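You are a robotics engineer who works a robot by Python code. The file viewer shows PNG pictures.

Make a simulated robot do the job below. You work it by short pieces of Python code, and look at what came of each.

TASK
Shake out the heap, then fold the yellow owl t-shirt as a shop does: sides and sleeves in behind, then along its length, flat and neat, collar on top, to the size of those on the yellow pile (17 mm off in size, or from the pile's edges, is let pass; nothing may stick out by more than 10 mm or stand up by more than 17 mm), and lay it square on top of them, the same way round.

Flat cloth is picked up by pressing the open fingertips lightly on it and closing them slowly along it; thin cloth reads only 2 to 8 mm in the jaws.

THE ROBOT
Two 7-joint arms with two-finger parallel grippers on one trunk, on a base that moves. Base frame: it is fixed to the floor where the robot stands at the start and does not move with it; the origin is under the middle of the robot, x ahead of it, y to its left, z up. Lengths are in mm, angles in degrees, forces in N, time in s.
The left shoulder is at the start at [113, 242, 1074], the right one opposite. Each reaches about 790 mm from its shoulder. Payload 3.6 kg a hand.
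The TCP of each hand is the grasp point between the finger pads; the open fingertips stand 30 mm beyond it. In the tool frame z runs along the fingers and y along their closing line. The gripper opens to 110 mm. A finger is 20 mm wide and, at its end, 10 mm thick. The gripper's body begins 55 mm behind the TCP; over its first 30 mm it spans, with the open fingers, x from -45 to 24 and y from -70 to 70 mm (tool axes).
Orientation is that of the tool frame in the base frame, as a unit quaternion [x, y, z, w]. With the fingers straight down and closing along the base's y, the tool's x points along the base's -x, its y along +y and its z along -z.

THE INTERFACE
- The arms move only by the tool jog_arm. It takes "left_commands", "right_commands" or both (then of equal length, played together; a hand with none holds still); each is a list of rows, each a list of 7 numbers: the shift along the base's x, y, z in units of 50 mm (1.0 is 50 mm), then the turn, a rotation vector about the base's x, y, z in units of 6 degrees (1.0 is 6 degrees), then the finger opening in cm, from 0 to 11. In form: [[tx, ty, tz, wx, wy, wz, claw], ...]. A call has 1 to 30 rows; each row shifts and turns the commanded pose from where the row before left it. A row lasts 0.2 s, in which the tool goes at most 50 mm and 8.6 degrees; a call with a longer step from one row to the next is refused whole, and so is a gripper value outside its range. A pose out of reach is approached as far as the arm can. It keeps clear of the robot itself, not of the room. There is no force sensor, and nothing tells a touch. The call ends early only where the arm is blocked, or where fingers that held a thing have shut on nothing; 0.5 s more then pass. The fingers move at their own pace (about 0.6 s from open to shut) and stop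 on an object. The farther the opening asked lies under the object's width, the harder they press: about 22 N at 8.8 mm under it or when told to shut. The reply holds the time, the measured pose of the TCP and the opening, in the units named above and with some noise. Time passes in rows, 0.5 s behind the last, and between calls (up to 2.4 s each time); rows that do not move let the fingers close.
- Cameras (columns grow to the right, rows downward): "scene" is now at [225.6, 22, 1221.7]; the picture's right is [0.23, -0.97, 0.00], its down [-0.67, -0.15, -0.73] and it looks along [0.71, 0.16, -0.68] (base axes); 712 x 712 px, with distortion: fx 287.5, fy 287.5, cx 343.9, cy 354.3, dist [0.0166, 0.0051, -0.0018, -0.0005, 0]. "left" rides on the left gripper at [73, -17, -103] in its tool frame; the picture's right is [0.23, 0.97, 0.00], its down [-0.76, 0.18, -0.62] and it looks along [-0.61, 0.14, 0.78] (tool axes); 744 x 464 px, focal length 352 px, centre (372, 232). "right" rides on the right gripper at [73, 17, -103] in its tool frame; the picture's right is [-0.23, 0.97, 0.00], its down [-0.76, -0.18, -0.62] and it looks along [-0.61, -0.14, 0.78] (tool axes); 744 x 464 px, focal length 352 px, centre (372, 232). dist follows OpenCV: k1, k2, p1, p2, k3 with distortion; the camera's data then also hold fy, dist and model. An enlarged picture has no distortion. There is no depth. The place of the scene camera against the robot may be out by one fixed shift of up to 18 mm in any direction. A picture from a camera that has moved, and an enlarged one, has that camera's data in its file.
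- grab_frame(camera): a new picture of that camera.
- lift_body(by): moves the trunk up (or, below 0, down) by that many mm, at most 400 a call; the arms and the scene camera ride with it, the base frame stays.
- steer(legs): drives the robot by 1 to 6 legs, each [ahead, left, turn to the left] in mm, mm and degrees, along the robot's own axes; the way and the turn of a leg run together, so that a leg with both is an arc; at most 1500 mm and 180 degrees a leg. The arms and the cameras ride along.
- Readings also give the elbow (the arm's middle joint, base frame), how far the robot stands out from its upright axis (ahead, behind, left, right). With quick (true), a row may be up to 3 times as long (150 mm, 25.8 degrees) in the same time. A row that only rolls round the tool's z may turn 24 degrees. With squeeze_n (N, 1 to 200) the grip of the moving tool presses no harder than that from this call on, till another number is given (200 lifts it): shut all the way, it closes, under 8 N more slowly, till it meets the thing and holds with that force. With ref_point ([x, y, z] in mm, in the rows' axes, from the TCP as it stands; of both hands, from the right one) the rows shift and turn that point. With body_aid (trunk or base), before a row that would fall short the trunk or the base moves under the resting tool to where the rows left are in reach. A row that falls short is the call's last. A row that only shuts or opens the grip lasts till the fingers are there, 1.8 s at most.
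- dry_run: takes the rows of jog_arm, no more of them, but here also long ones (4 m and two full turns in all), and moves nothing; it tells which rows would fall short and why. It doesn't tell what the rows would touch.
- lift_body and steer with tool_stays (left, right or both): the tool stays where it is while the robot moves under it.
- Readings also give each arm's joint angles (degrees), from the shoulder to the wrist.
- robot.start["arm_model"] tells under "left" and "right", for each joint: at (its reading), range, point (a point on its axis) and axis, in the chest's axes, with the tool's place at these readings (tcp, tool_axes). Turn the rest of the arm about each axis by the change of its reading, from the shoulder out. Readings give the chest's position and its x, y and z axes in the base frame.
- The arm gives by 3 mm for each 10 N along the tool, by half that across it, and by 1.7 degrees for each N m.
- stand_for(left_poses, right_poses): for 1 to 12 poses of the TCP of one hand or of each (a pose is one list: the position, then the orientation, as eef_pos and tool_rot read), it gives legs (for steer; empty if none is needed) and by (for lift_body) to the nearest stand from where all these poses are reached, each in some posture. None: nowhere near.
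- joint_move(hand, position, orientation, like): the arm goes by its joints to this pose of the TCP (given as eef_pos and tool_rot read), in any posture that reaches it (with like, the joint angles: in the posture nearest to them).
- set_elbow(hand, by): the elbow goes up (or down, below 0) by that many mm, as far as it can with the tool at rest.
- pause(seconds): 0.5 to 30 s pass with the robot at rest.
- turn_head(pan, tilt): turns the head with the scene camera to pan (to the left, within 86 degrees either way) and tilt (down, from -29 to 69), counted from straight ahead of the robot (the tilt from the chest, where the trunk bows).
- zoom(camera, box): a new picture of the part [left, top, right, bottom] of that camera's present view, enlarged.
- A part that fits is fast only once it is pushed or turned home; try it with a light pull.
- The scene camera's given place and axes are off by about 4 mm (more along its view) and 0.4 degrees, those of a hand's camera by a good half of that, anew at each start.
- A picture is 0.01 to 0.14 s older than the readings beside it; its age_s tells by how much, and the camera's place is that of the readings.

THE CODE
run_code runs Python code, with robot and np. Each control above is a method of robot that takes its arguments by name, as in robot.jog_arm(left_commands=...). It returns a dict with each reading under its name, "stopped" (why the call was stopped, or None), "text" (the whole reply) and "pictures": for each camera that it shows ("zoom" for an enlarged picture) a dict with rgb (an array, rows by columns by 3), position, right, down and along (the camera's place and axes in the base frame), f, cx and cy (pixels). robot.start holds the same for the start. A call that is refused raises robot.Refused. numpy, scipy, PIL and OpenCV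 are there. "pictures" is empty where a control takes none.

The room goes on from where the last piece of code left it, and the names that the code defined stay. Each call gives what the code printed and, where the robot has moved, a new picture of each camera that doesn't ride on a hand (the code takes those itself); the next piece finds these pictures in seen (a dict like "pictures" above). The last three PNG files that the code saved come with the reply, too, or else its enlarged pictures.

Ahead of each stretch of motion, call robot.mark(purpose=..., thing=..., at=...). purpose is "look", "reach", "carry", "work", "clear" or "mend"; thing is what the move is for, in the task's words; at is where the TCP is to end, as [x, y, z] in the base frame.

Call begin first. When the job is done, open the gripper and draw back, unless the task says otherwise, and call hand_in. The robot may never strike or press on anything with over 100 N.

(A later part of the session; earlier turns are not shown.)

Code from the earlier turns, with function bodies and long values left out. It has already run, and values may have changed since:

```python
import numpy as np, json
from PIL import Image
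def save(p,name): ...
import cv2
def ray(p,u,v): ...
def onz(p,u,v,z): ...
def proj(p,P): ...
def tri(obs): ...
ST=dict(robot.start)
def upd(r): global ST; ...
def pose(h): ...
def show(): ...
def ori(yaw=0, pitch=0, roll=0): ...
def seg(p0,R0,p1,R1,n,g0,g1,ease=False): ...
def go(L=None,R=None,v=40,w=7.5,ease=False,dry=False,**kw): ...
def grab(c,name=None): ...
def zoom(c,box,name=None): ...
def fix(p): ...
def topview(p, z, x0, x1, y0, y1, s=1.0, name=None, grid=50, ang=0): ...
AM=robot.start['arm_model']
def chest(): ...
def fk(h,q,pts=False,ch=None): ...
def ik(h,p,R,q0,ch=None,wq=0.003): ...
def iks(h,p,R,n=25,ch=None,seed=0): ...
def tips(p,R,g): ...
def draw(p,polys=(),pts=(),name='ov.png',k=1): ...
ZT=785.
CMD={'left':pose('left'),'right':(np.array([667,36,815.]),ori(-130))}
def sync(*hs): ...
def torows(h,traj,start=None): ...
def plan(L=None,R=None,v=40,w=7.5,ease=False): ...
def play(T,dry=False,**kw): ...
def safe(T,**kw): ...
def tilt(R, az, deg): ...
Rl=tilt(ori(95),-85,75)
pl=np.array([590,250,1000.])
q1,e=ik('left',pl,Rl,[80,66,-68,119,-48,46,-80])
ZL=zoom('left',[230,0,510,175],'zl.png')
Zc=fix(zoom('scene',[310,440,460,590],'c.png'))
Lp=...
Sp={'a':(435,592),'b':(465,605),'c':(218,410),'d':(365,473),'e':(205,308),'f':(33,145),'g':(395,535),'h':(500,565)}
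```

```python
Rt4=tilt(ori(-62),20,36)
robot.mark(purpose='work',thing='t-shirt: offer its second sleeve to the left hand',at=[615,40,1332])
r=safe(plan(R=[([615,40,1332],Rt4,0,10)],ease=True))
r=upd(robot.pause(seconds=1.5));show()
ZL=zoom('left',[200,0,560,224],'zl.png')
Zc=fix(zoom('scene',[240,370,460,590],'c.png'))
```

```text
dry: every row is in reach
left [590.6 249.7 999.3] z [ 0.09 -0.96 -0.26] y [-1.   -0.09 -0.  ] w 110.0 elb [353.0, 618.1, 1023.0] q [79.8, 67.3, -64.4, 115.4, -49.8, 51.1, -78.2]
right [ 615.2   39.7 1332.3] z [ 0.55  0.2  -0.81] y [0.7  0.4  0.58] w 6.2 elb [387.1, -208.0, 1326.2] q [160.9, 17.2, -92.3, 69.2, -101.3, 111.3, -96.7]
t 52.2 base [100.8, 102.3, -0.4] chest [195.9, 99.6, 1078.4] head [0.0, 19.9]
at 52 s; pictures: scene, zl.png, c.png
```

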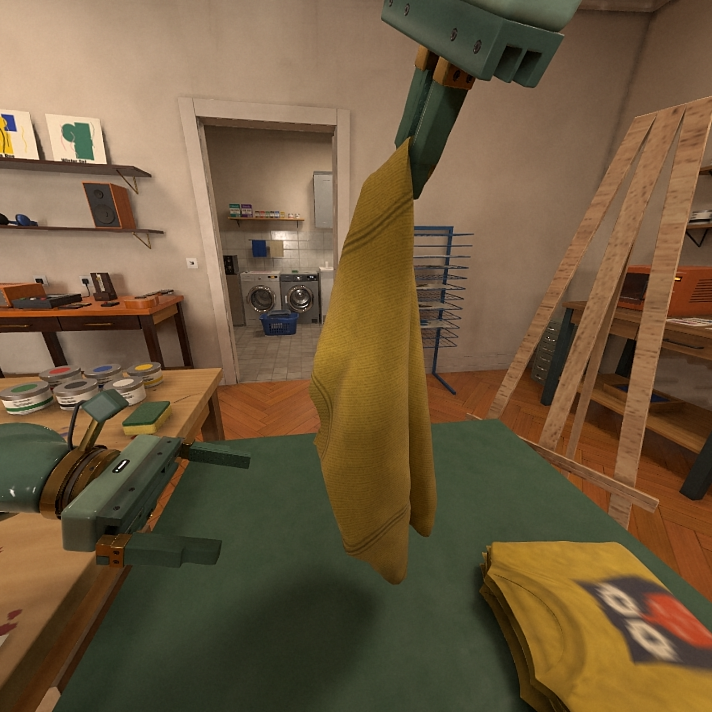

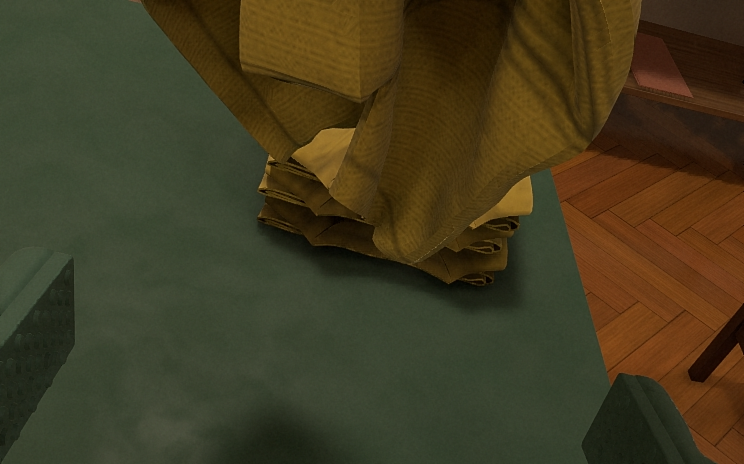

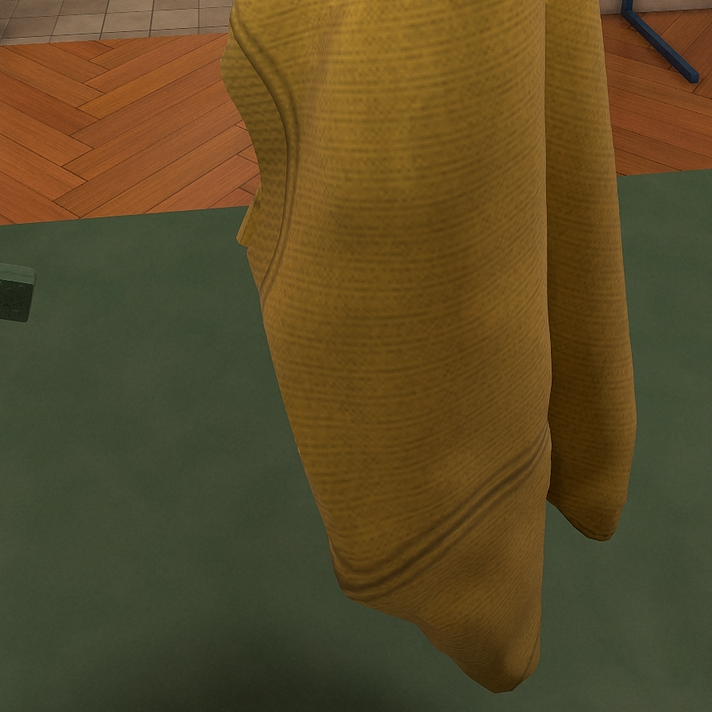

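```python
for n,a,b in[('shoulder',(585,150),(343,593)),('cufftop',(412,263),(505,692)),('cufftop2',(380,253),(530,680)),('mid',(520,182),(415,628)),('cuffin',(330,192),(560,505)),('hem',(280,162),(605,540))]:
    print(n,tri([(ZL,*a),(Zc,*b)]))
ZL2=zoom('left',[320,10,510,128],'zl.png')
```

```text
shoulder (array([533.8,  94.6, 989.2]), [1.8, 1.8])
cufftop (array([568.8,  34.9, 888.8]), [1.8, 1.8])
cufftop2 (array([582.3,  21.7, 877.9]), [4.3, 4.3])
mid (array([543.8,  71.7, 960.6]), [2.4, 2.4])
cuffin (array([621.6,   6.5, 903.1]), [7.6, 7.6])
hem (array([641.5, -23. , 880.5]), [7.6, 7.6])
at 52 s; pictures: zl.png
```

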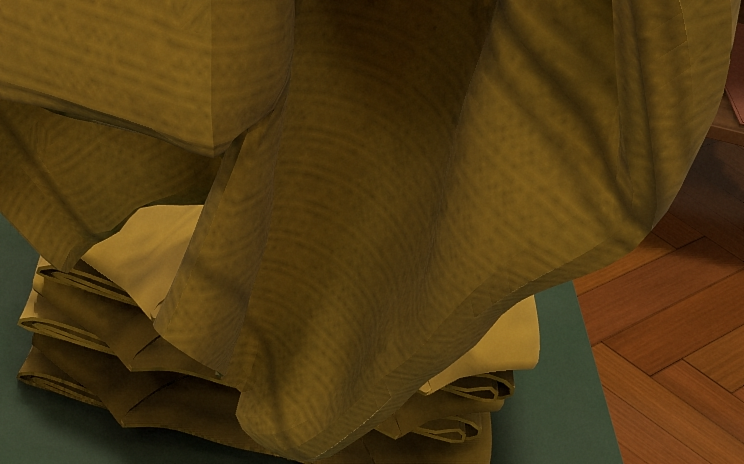

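```python
az=-72;Rl=tilt(ori(az+180),az,86);dl=Rl.as_matrix()[:,2]
G=np.array([556,54,922.])
T=plan(L=[(G-80*dl,Rl,64)],ease=True)
go(L=[(G-80*dl,Rl,64),(G,Rl,64)],dry=True)
q,e=ik('left',G,Rl,ST['left_joint angles']);print(q.round(),e,fk('left',q,True)[2].round())
robot.mark(purpose='reach',thing='second sleeve of the t-shirt',at=list(map(float,G)))
r=safe(T);show()
PL=grab('left');draw(PL,list(tips(G,Rl,64)),[[534,95,989],[569,35,889]],'left.png',1.3)
Zc=fix(zoom('scene',[220,420,460,660]));draw(Zc,list(tips(G,Rl,64))+list(tips(*pose('left'),64)),[],'c.png')
```

```text
dry: every row is in reach
[ 83.  40. -94. 124. -24. -17. -81.] 0.0006719102850709491 [[ 215.  273. 1074.]
 [ 215.  341. 1074.]
 [ 282.  401. 1046.]
 [ 454.  518.  973.]
 [ 486.  429.  953.]
 [ 497.  234.  935.]
 [ 514.  182.  931.]]
dry: every row is in reach
left [531.9 130.  927.5] z [ 0.3  -0.95 -0.07] y [-0.95 -0.31  0.  ] w 64.2 elb [400.9, 584.1, 1004.1] q [85.8, 56.2, -98.7, 133.4, -57.7, -11.7, -50.5]
right [ 615.1   40.  1332.4] z [ 0.55  0.2  -0.81] y [0.7  0.4  0.58] w 6.2 elb [387.1, -208.0, 1326.2] q [160.9, 17.2, -92.3, 69.1, -101.3, 111.3, -96.7]
t 53.7 base [100.8, 102.3, -0.4] chest [195.9, 99.7, 1078.4] head [0.0, 19.9]
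at 54 s; pictures: scene, left.png, c.png
```

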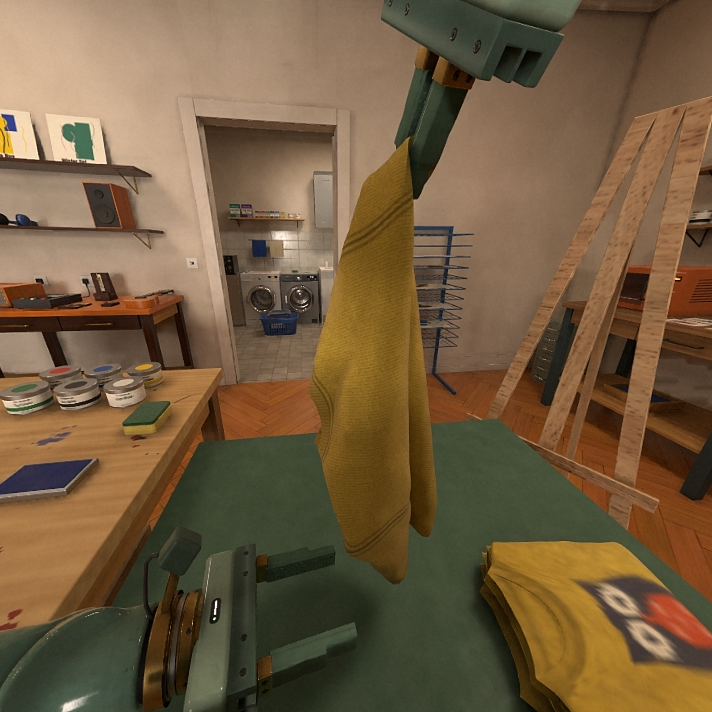

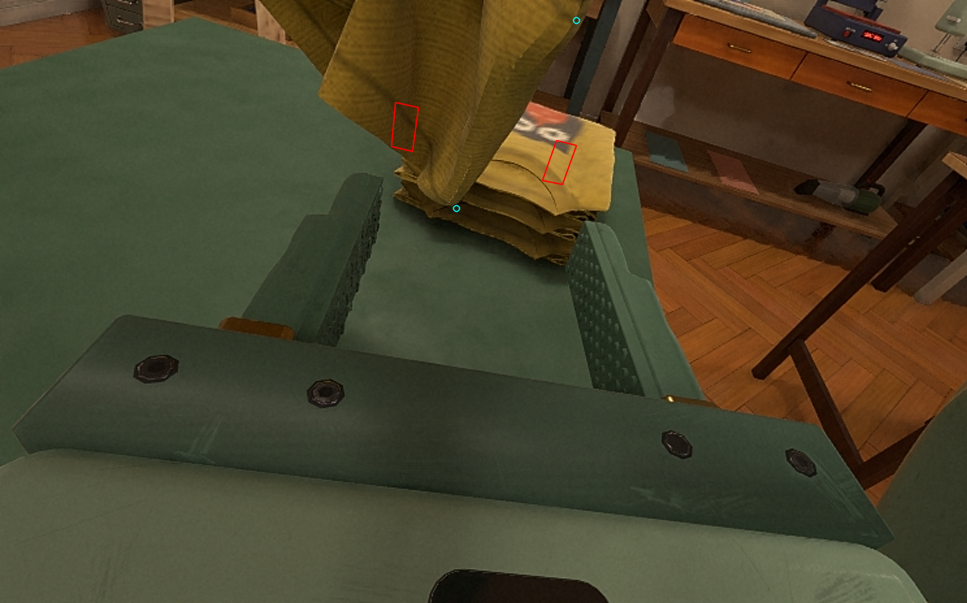

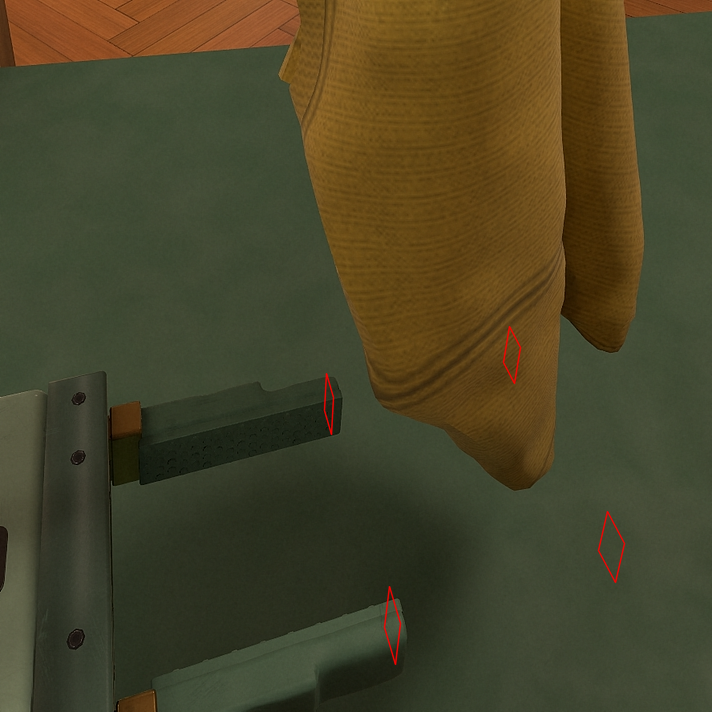

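```python
G=np.array([554,53,920.])
r=safe(plan(L=[(G,Rl,56,4),(G,Rl,0,1)]));show()
PL=grab('left','left.png');Zc=fix(zoom('scene',[260,440,480,660],'c.png'))
```

```text
dry: every row is in reach
left [554.5  53.4 919.2] z [ 0.31 -0.95 -0.07] y [-0.95 -0.31  0.  ] w 2.5 elb [470.2, 512.2, 1009.8] q [92.9, 38.3, -105.9, 124.6, -41.1, -23.4, -55.9]
right [ 615.2   39.6 1332.3] z [ 0.55  0.2  -0.81] y [0.7  0.4  0.58] w 6.2 elb [387.1, -208.0, 1326.2] q [160.9, 17.2, -92.3, 69.2, -101.3, 111.3, -96.7]
t 55.9 base [100.8, 102.3, -0.4] chest [195.9, 99.5, 1078.4] head [0.0, 19.9]
at 56 s; pictures: scene, left.png, c.png
```

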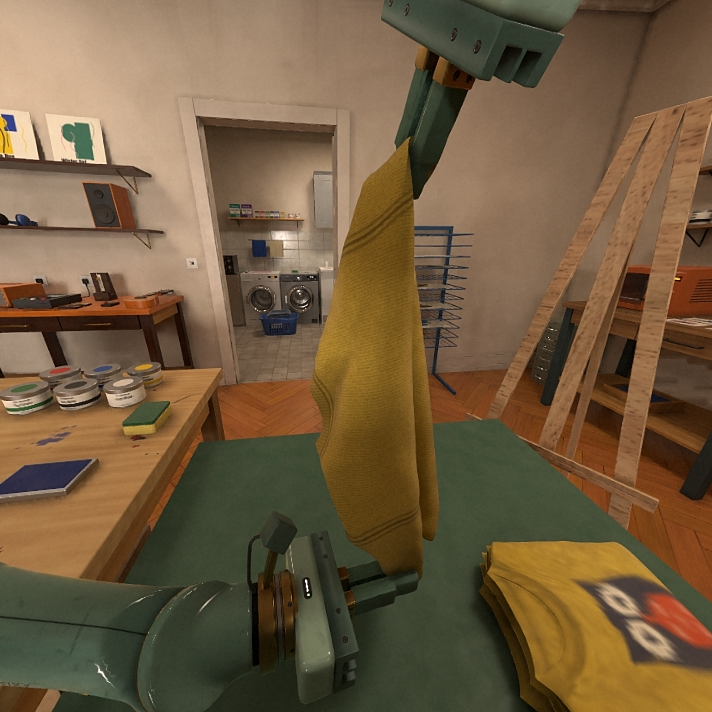

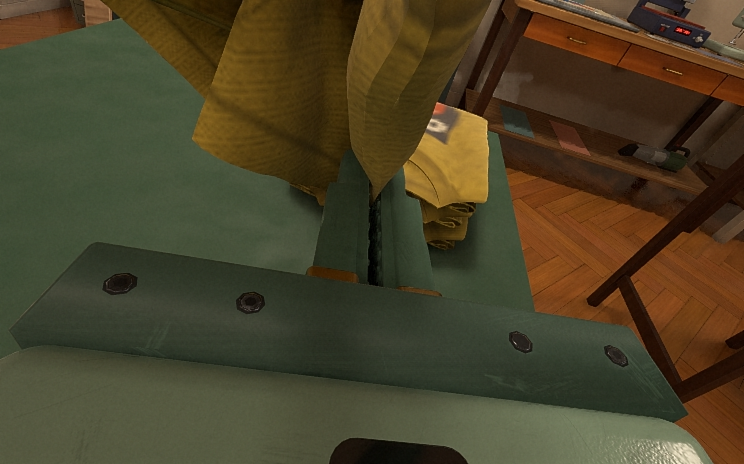

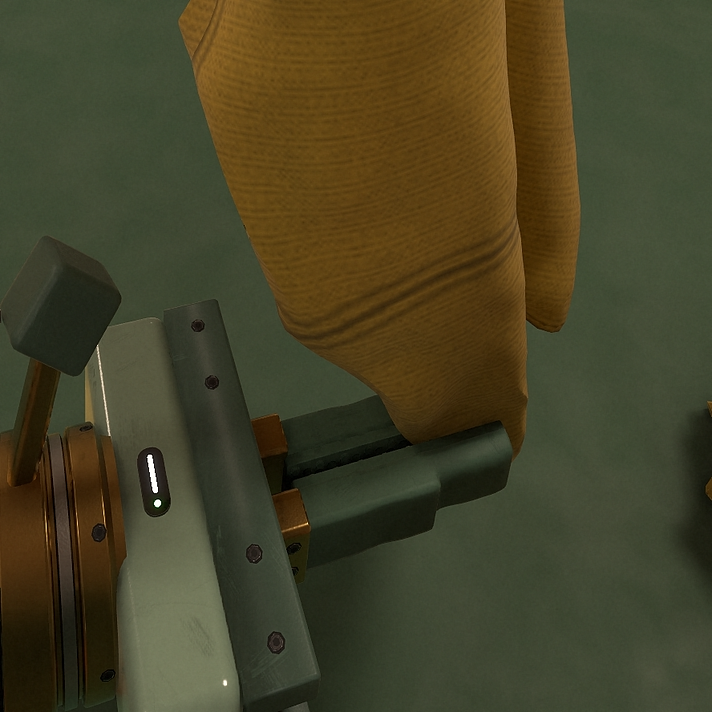

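```python
RL1=tilt(ori(90),0,25);RR1=tilt(ori(-90),0,25)
RLm=tilt(ori(100),-60,50)
T=plan(L=[([575,240,1030],RLm,0),([600,345,1310],RL1,0)],R=[([610,10,1325],tilt(ori(-75),10,30),0),([600,-35,1310],RR1,0)],v=35,w=6)
play(T,dry=True)
print([round(np.linalg.norm(a[0]-b[0])) for a,b in zip(T['left'],T['right'])])
def track(h,traj,q=None,ch=None,verbose=True,wq=0.02):
    q=np.array(ST[h+'_joint angles'] if q is None else q,float);lo,hi=np.array(AM[h]['range']).T;out=[]
    for p,R,g in traj:
        q,e=ik(h,p,R,q,ch,wq);out.append((q,e))
        if verbose: print(p.round(),q.round(),round(e,1),round(np.minimum(q-lo,hi-q).min()))
    return out
_=track('left',T['left'])
```

```text
dry: every row is in reach
[402, 390, 380, 374, 371, 372, 376, 361, 350, 343, 339, 340, 345, 353, 365, 380]
[557.  80. 936.] [ 105.   42. -113.  129.  -32.  -23.  -59.] 0.0 15
[560. 106. 951.] [ 118.   45. -121.  132.  -26.  -20.  -61.] 0.0 12
[563. 133. 967.] [ 131.   47. -129.  134.  -22.  -15.  -63.] 0.0 10
[566. 160. 983.] [ 144.   47. -138.  135.  -20.   -9.  -64.] 0.0 9
[569. 187. 999.] [ 157.   47. -146.  135.  -20.   -2.  -64.] 0.0 1
[ 572.  213. 1014.] [ 163.   50. -147.  134.  -60.   10.  -30.] 0.1 0
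[ 575.  240. 1030.] [ 168.   53. -147.  132.  -62.   23.  -36.] 0.0 0
[ 578.  252. 1061.] [ 170.   55. -141.  129.  -65.   37.  -38.] 0.0 0
[ 581.  263. 1092.] [ 170.   55. -133.  124.  -69.   51.  -42.] 0.0 0
[ 583.  275. 1123.] [ 170.   54. -128.  119.  -71.   63.  -47.] 0.0 0
[ 586.  287. 1154.] [ 170.   52. -123.  113.  -74.   74.  -52.] 0.0 0
[ 589.  298. 1186.] [ 170.   50. -119.  107.  -78.   85.  -59.] 0.0 0
[ 592.  310. 1217.] [ 170.   47. -116.  100.  -83.   96.  -66.] 0.0 0
[ 594.  322. 1248.] [ 170.   43. -113.   93.  -89.  107.  -75.] 0.0 0
[ 597.  333. 1279.] [ 170.   39. -111.   85.  -97.  118.  -85.] 0.0 0
[ 600.  345. 1310.] [ 170.   35. -110.   76. -106.  128.  -98.] 0.0 0
at 57 s; pictures: scene
```

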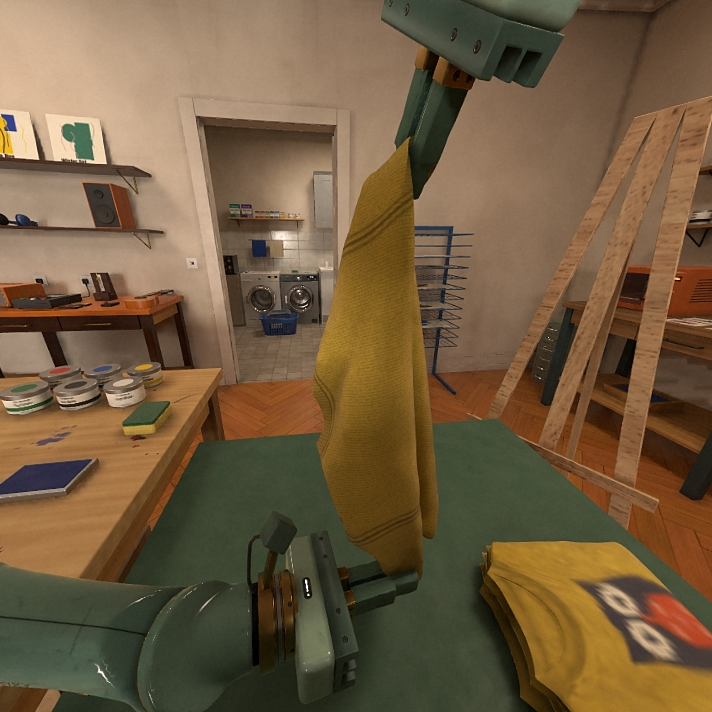

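```python
robot.mark(purpose='work',thing='t-shirt: spread and shake out',at=[600,345,1310])
r=safe(T);r=upd(robot.pause(seconds=1.0));show()
```

```text
dry: every row is in reach
left [ 600.7  344.9 1309.5] z [ 0.42 -0.   -0.91] y [-0.91 -0.   -0.42] w 2.5 elb [350.0, 500.1, 1307.0] q [167.0, 35.8, -104.5, 75.4, -111.8, 132.7, -99.1]
right [ 599.4  -35.2 1310. ] z [ 0.43  0.   -0.91] y [ 0.91 -0.    0.43] w 5.9 elb [374.8, -232.9, 1326.0] q [163.5, 22.0, -98.5, 71.5, -108.8, 130.1, -86.4]
t 63.3 base [100.8, 102.3, -0.4] chest [196.1, 99.6, 1078.0] head [0.0, 19.9]
at 63 s; pictures: scene
```

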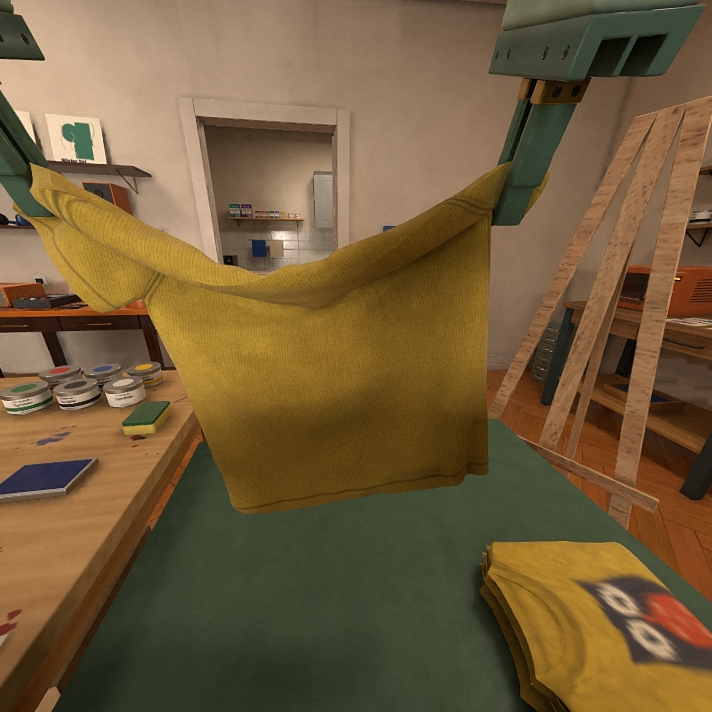

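```python
Za=fix(zoom('scene',[0,100,300,400],'a.png'));Zb=fix(zoom('scene',[260,100,560,400],'b.png'))
PL=grab('left');PR=grab('right')
Image.fromarray(np.vstack([PL['rgb'],PR['rgb']])).save('hands.png')
```

```text
at 64 s; pictures: a.png, b.png, hands.png
```

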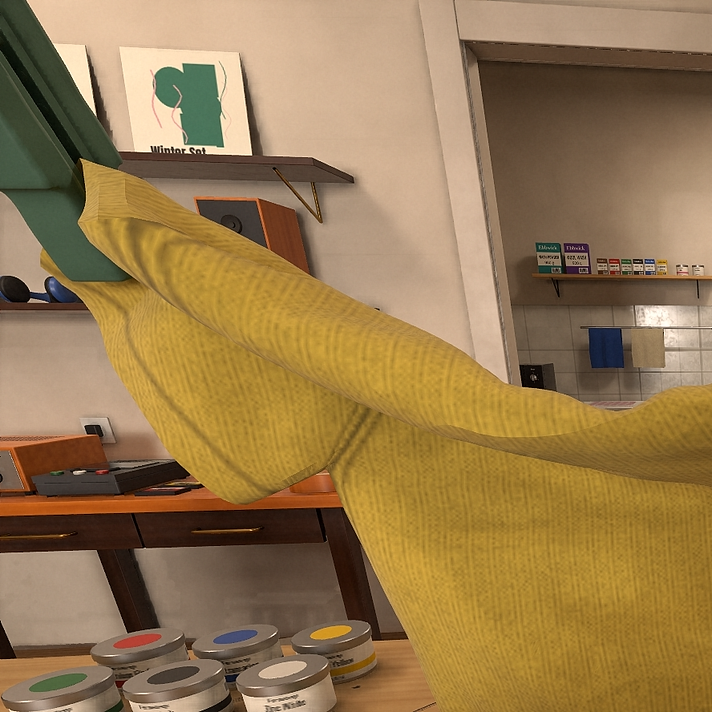

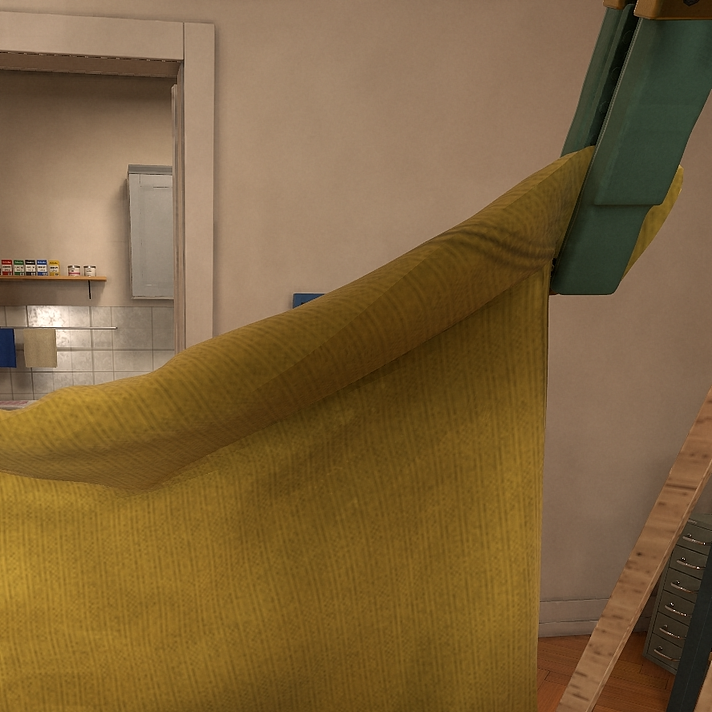

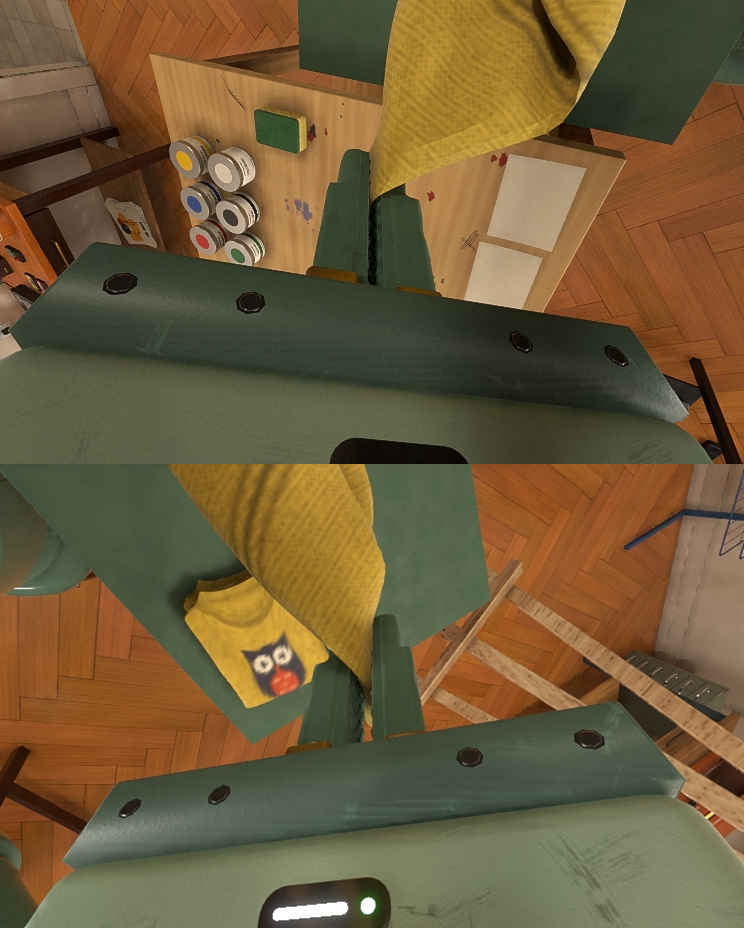

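```python
pl=np.array([600,355,1315.]);pr=np.array([600,-42,1255.])
r=safe(plan(L=[(pl,RL1,0,3)],R=[(pr,RR1,0,3)]))
offs=[(0,0,-75),(0,0,-75),(0,0,5),(0,0,5),(0,0,-75),(0,0,5),(0,0,-75),(0,0,0),(0,0,0)]
T={'left':[(pl+np.array(o),RL1,0) for o in offs],'right':[(pr+np.array(o),RR1,0) for o in offs]}
r=safe(T,quick=True);r=upd(robot.pause(seconds=1.0));show()
```

```text
dry: every row is in reach
dry: every row is in reach
left off target by [ 2.6  0.9 -1.8]
left [ 602.5  355.9 1313.5] z [ 0.42  0.   -0.91] y [-0.91 -0.   -0.42] w 2.5 elb [350.0, 503.0, 1305.0] q [166.4, 36.4, -103.7, 74.1, -114.7, 134.9, -102.2]
right [ 601.4  -42.3 1254.1] z [ 0.42  0.   -0.91] y [ 0.91 -0.    0.42] w 5.9 elb [389.0, -268.1, 1301.0] q [158.0, 28.9, -95.7, 86.3, -108.6, 122.9, -74.4]
t 69.5 base [100.8, 102.3, -0.4] chest [195.9, 99.4, 1078.7] head [0.0, 19.9]
at 70 s; pictures: scene
```

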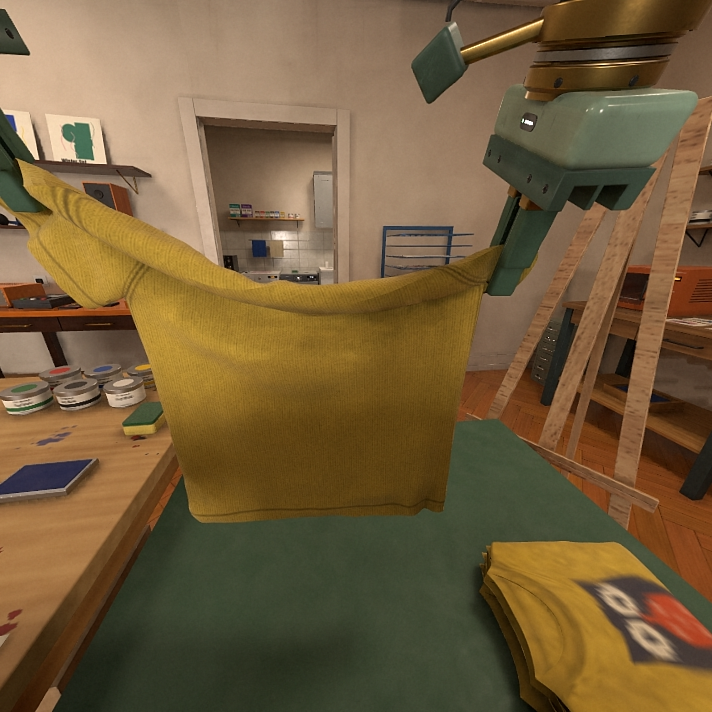

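```python
def LR(x,z,pitch,dx=0,dz=60,yl=370,yr=-25):
    return ([x+dx/2,yl,z+dz/2],tilt(ori(90),0,pitch),0),([x-dx/2,yr,z-dz/2],tilt(ori(-90),0,pitch),0)
way=[LR(440,1200,10),LR(455,1150,8),LR(690,915,5,30,45),LR(785,830,5,55,8)]
T=plan(L=[w[0] for w in way],R=[w[1] for w in way],v=35);print(len(T['left']))
play(T,dry=True)
for h in('left','right'):
    print(T[h][-1][0],[ (round(m),q.round()) for m,q,e in iks(h,T[h][-1][0],T[h][-1][1],8)[:2]])
```

```text
23
dry: every row is in reach
[812.5 370.  834. ] [(38, array([ 105.,   22., -104.,   40., -108.,   90.,  -99.])), (35, array([  98.,   22.,  -84.,   40., -129.,   99., -102.]))]
[757.5 -25.  826. ] [(40, array([ 104.,   17., -101.,   63., -116.,   91.,  -71.])), (39, array([ 100.,   17.,  -93.,   63., -125.,   96.,  -73.]))]
at 70 s; pictures: scene
```

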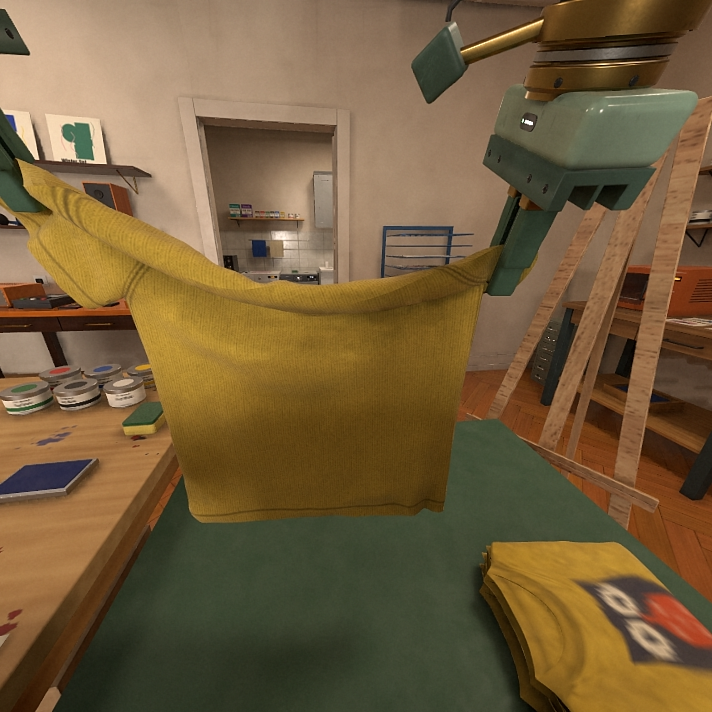

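```python
way=[LR(420,1205,10)]
T=plan(L=[w[0]+(10,) for w in way],R=[w[1] for w in way],v=35,ease=True)
old=dict(CMD)
for h in T: CMD[h]=T[h][-1][:2]
way=[LR(420,1205,10),LR(440,1160,8),LR(700,915,8,30,45),LR(815,832,14,55,8)]
T2=plan(L=[w[0]+(2,) for w in way],R=[w[1] for w in way],v=32)
CMD.update(old)
T={h:T[h]+T2[h] for h in T};print(len(T['left']))
robot.mark(purpose='work',thing='t-shirt: lay it face down',at=[842,370,836])
if play(T,dry=True):
    upd(robot.turn_head(pan=5,tilt=48))
    r=safe(T);show()
```

```text
32
dry: every row is in reach
dry: every row is in reach
left [842.8 370.7 836. ] z [ 0.24  0.   -0.97] y [-0.97 -0.   -0.24] w 2.5 elb [514.1, 429.0, 1043.9] q [99.0, 21.9, -87.1, 39.4, -123.9, 86.8, -96.7]
right [786.4 -25.2 828.3] z [ 0.24  0.01 -0.97] y [ 0.97 -0.    0.24] w 5.9 elb [520.1, -207.9, 1066.0] q [104.8, 17.1, -102.3, 63.2, -118.3, 81.5, -64.9]
t 79.8 base [100.8, 102.3, -0.4] chest [196.1, 99.4, 1078.8] head [5.0, 48.0]
at 80 s; pictures: scene
```

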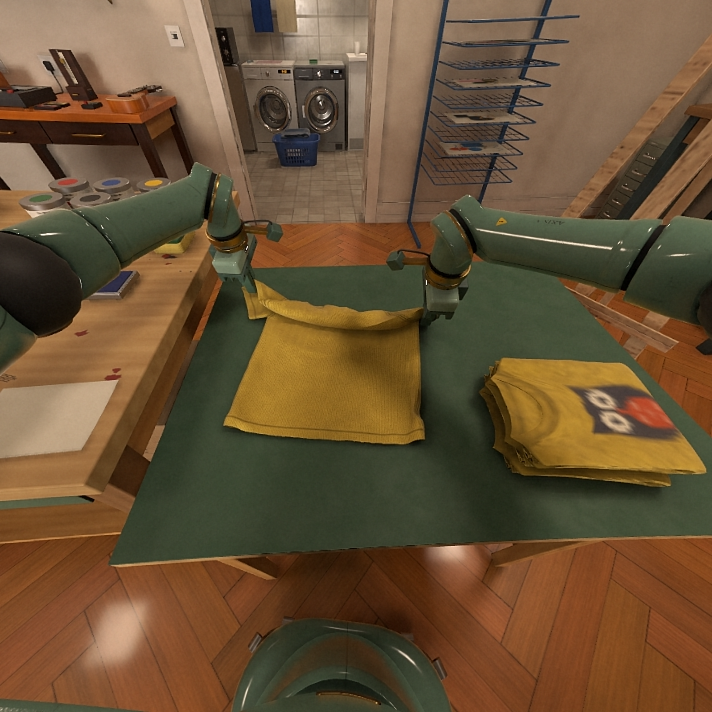

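```python
Z=fix(zoom('scene',[210,230,460,480],'a.png'))
topview(Z,ZT+2,420,980,-100,460,1.5,'top.png')
Zb=fix(zoom('scene',[280,250,440,410],'b.png'))
```

```text
at 80 s; pictures: a.png, top.png, b.png
```

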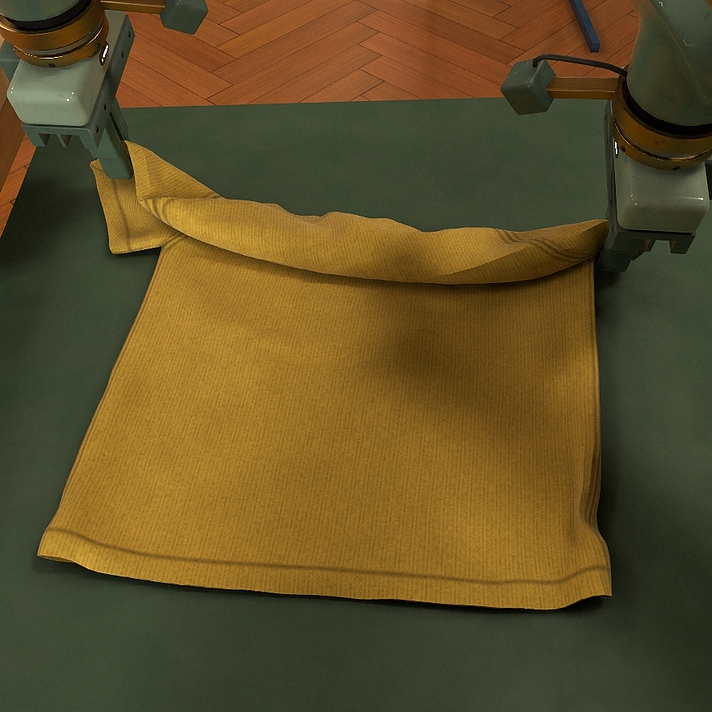

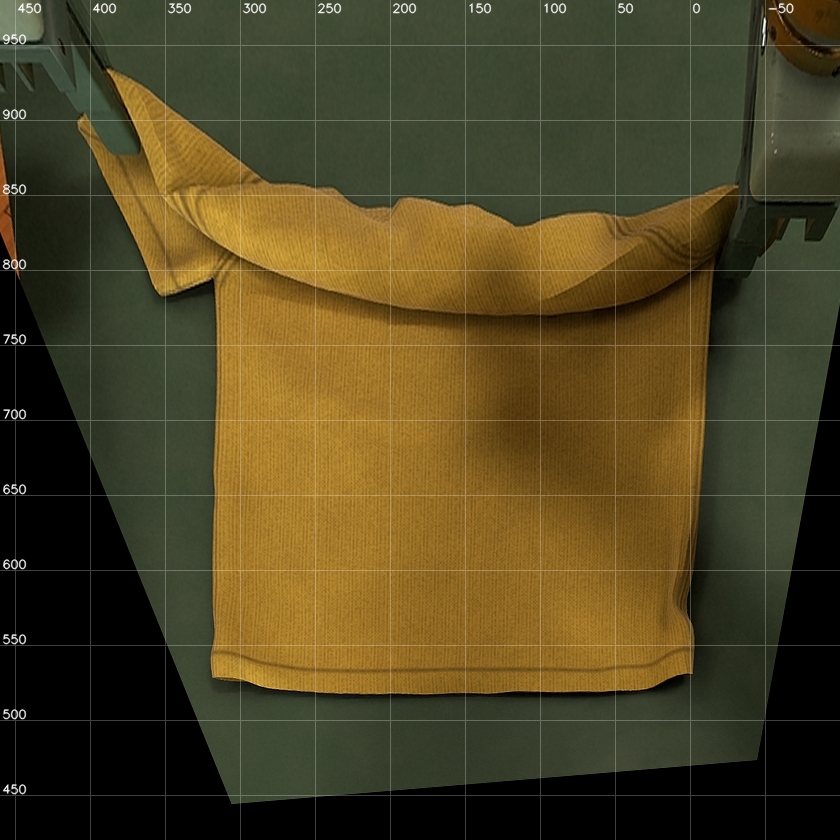

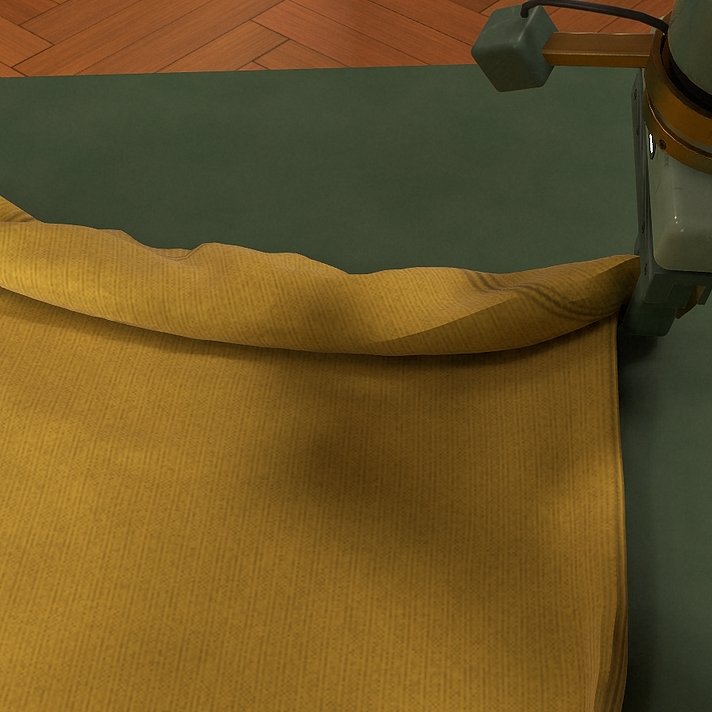

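```python
pl,Rl=CMD['left'];pr,Rr=CMD['right']
robot.mark(purpose='clear',thing='sleeves of the t-shirt',at=[800,300,950])
T=plan(L=[(pl+[0,0,-8],None,45,3),(pl+[-8,5,50],None,45),([800,300,950],tilt(ori(90),0,12),45)],R=[(pr+[0,0,-4],None,50,3),(pr+[-5,-5,50],None,50),([780,40,950],tilt(ori(-90),0,12),45)],v=35)
r=safe(T);show()
Z=fix(zoom('scene',[220,220,470,470],'a.png'))
PL=grab('left');PR=grab('right')
Image.fromarray(np.vstack([PL['rgb'],PR['rgb']])).save('hands.png')
```

```text
dry: every row is in reach
left [799.7 300.6 949.8] z [ 0.21 -0.   -0.98] y [-0.98 -0.   -0.21] w 45.0 elb [509.0, 443.1, 1108.9] q [112.0, 24.6, -90.6, 59.7, -124.8, 103.0, -86.5]
right [779.8  39.9 950.2] z [ 0.21  0.01 -0.98] y [ 0.98 -0.    0.21] w 44.0 elb [520.9, -150.9, 1134.2] q [117.3, 6.7, -101.5, 54.9, -112.2, 96.5, -71.8]
t 82.4 base [100.8, 102.3, -0.4] chest [196.2, 99.5, 1078.7] head [5.0, 48.0]
at 82 s; pictures: scene, a.png, hands.png
```

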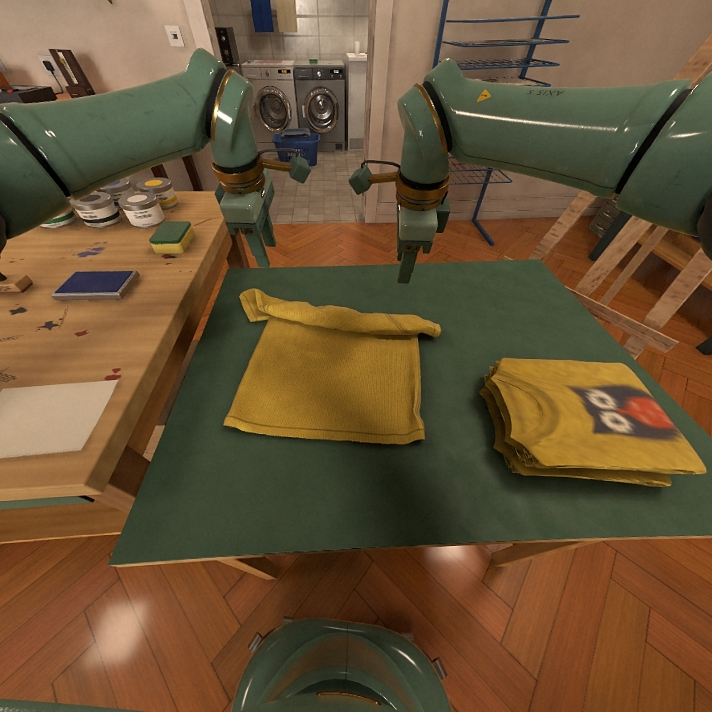

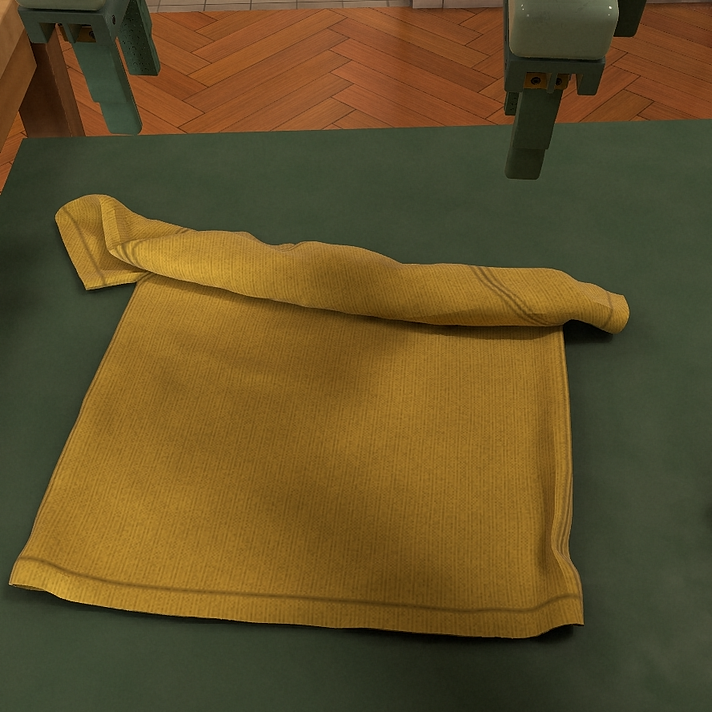

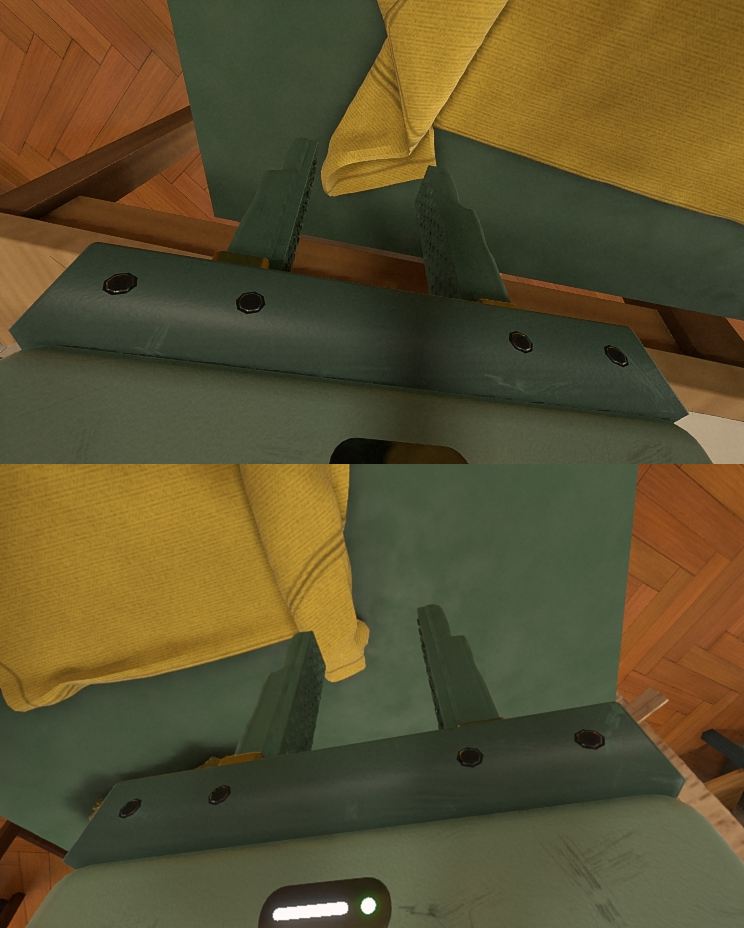

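```python
ZL=zoom('left',[280,0,560,175]);ZR=zoom('right',[170,0,450,175])
Image.fromarray(np.vstack([ZL['rgb'],ZR['rgb']])).save('hands.png')
Za=fix(zoom('scene',[235,260,350,375],'a.png'));Zb=fix(zoom('scene',[335,265,450,380],'b.png'))
```

```text
at 82 s; pictures: hands.png, a.png, b.png
```

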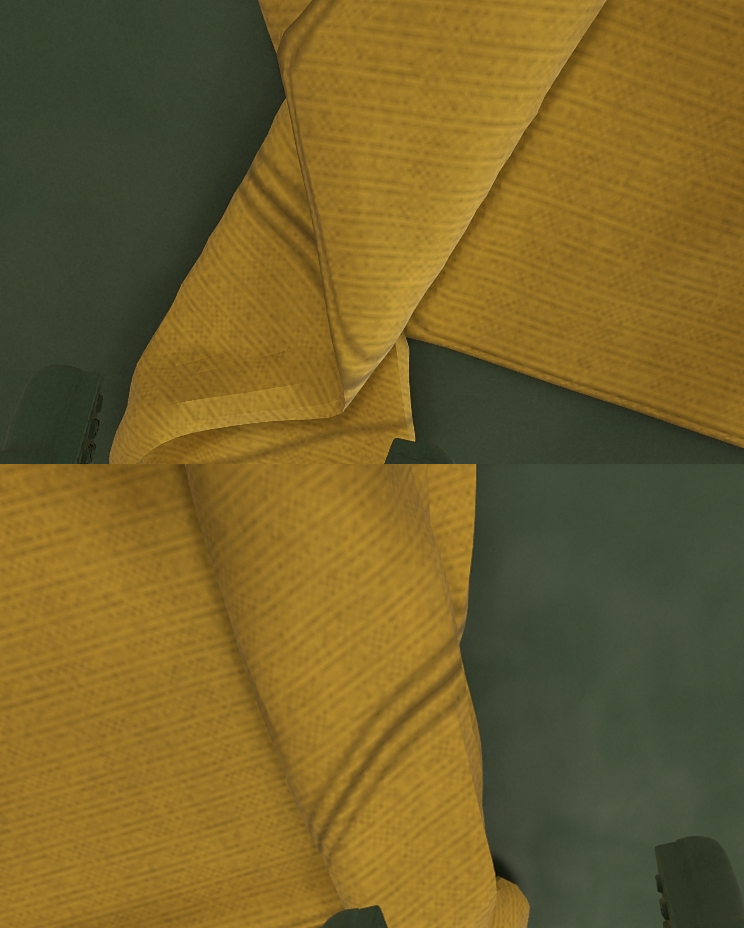

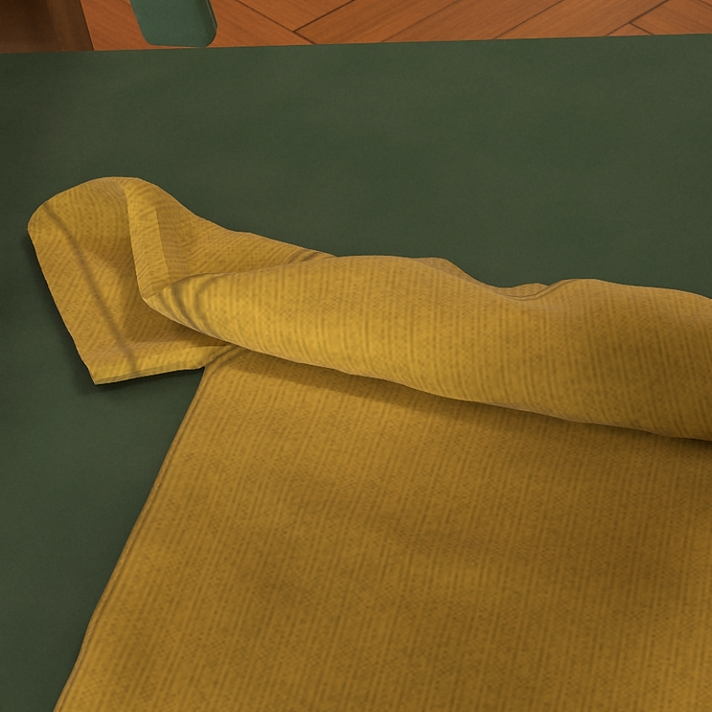

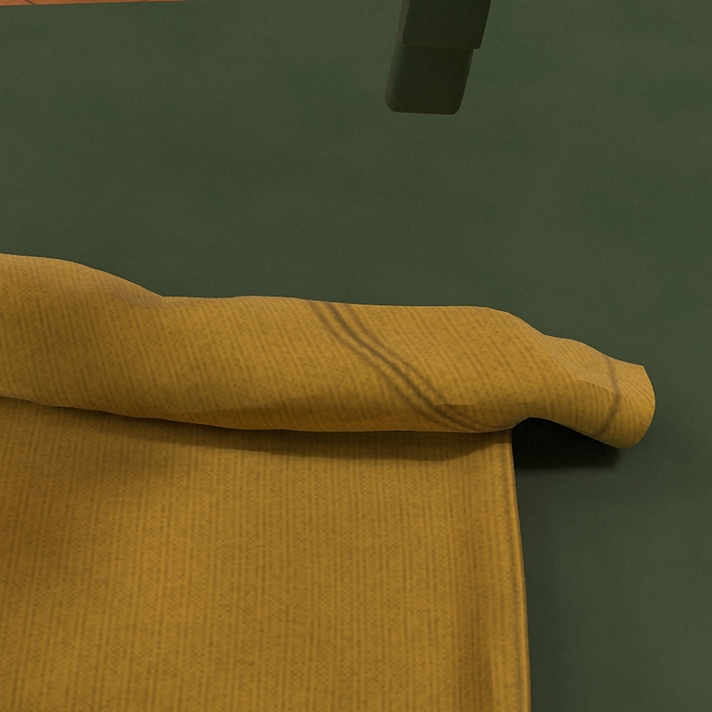

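```python
for n,a,b in[('L shoulder pt',(345,410),(143,297)),('L armpit',(410,337),(207,366)),('L cuff low',(413,440),(95,384)),('L seam far',(245,185),(245,232)),('L neck',(279,52),(335,256))]:
    print(n,tri([(ZL,*a),(Za,*b)]))
for n,a,b in[('R shoulder pt',(462,186),(312,300)),('R seam near',(322,385),(462,428))]:
    print(n,tri([(ZR,*a),(Zb,*b)]))
for z in(795,805,815,825):
    print(z,'L',[onz(ZL,*a,z).round()[:2] for a in[(345,410),(318,240),(279,52),(600,5)]],'R',[onz(ZR,*a,z).round()[:2] for a in[(462,186),(435,90),(410,0),(476,0),(186,0)]])
def dense(p1,p2,xs,ys,zs,win=6,step=0.5):
    # plane sweep: best height for each (x,y)
    g1=cv2.cvtColor(p1['rgb'],cv2.COLOR_RGB2GRAY).astype(np.float32);g2=cv2.cvtColor(p2['rgb'],cv2.COLOR_RGB2GRAY).astype(np.float32)
    o=np.arange(-win,win+.01,step);OX,OY=np.meshgrid(o,o);res=[]
    for x in xs:
        row=[]
        for y in ys:
            best=(-1,0)
            for z in zs:
                P=np.stack([x+OX.ravel(),y+OY.ravel(),np.full(OX.size,z)],1)
                a=[cv2.remap(g,*[c.reshape(OX.shape).astype(np.float32) for c in proj(p,P).T],cv2.INTER_LINEAR) for g,p in((g1,p1),(g2,p2))]
                a=[b-cv2.GaussianBlur(b,(0,0),3) for b in a];c=(a[0]*a[1]).sum()/np.sqrt((a[0]**2).sum()*(a[1]**2).sum()+1e-6)
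                if c>best[0]:best=(c,z)
            row.append(best)
        res.append(row)
    return np.array(res)
topview(ZL,812,740,900,220,400,3,'tl.png',grid=20);topview(ZR,808,700,860,-60,120,3,'tr.png',grid=20)
Image.fromarray(np.hstack([np.array(Image.open('tl.png')),np.array(Image.open('tr.png'))])).save('t2.png')
```

```text
L shoulder pt (array([792.5, 332. , 812.4]), [1.0, 1.0])
L armpit (array([781.6, 312.4, 792.1]), [2.8, 2.8])
L cuff low (array([769.7, 345.8, 790.7]), [0.6, 0.6])
L seam far (array([831.3, 294.6, 812.2]), [9.6, 9.6])
L neck (array([831.2, 264.4, 804.7]), [8.0, 8.0])
R shoulder pt (array([795.8,  59. , 813. ]), [0.7, 0.7])
R seam near (array([745.5,  14.3, 803. ]), [4.9, 4.9])
795 L [array([792., 341.]), array([813., 297.]), array([835., 258.]), array([766., 231.])] R [array([797.,  56.]), array([797.,  78.]), array([797.,  97.]), array([812.,  94.]), array([748., 109.])]
805 L [array([792., 336.]), array([813., 294.]), array([833., 257.]), array([767., 231.])] R [array([796.,  58.]), array([796.,  80.]), array([796.,  98.]), array([810.,  94.]), array([749., 110.])]
815 L [array([792., 332.]), array([812., 292.]), array([832., 255.]), array([769., 230.])] R [array([796.,  60.]), array([795.,  81.]), array([795.,  99.]), array([809.,  95.]), array([750., 110.])]
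825 L [array([793., 328.]), array([811., 289.]), array([830., 254.]), array([770., 230.])] R [array([795.,  62.]), array([794.,  82.]), array([794.,  99.]), array([808.,  96.]), array([751., 110.])]
at 82 s; pictures: tl.png, tr.png, t2.png
```

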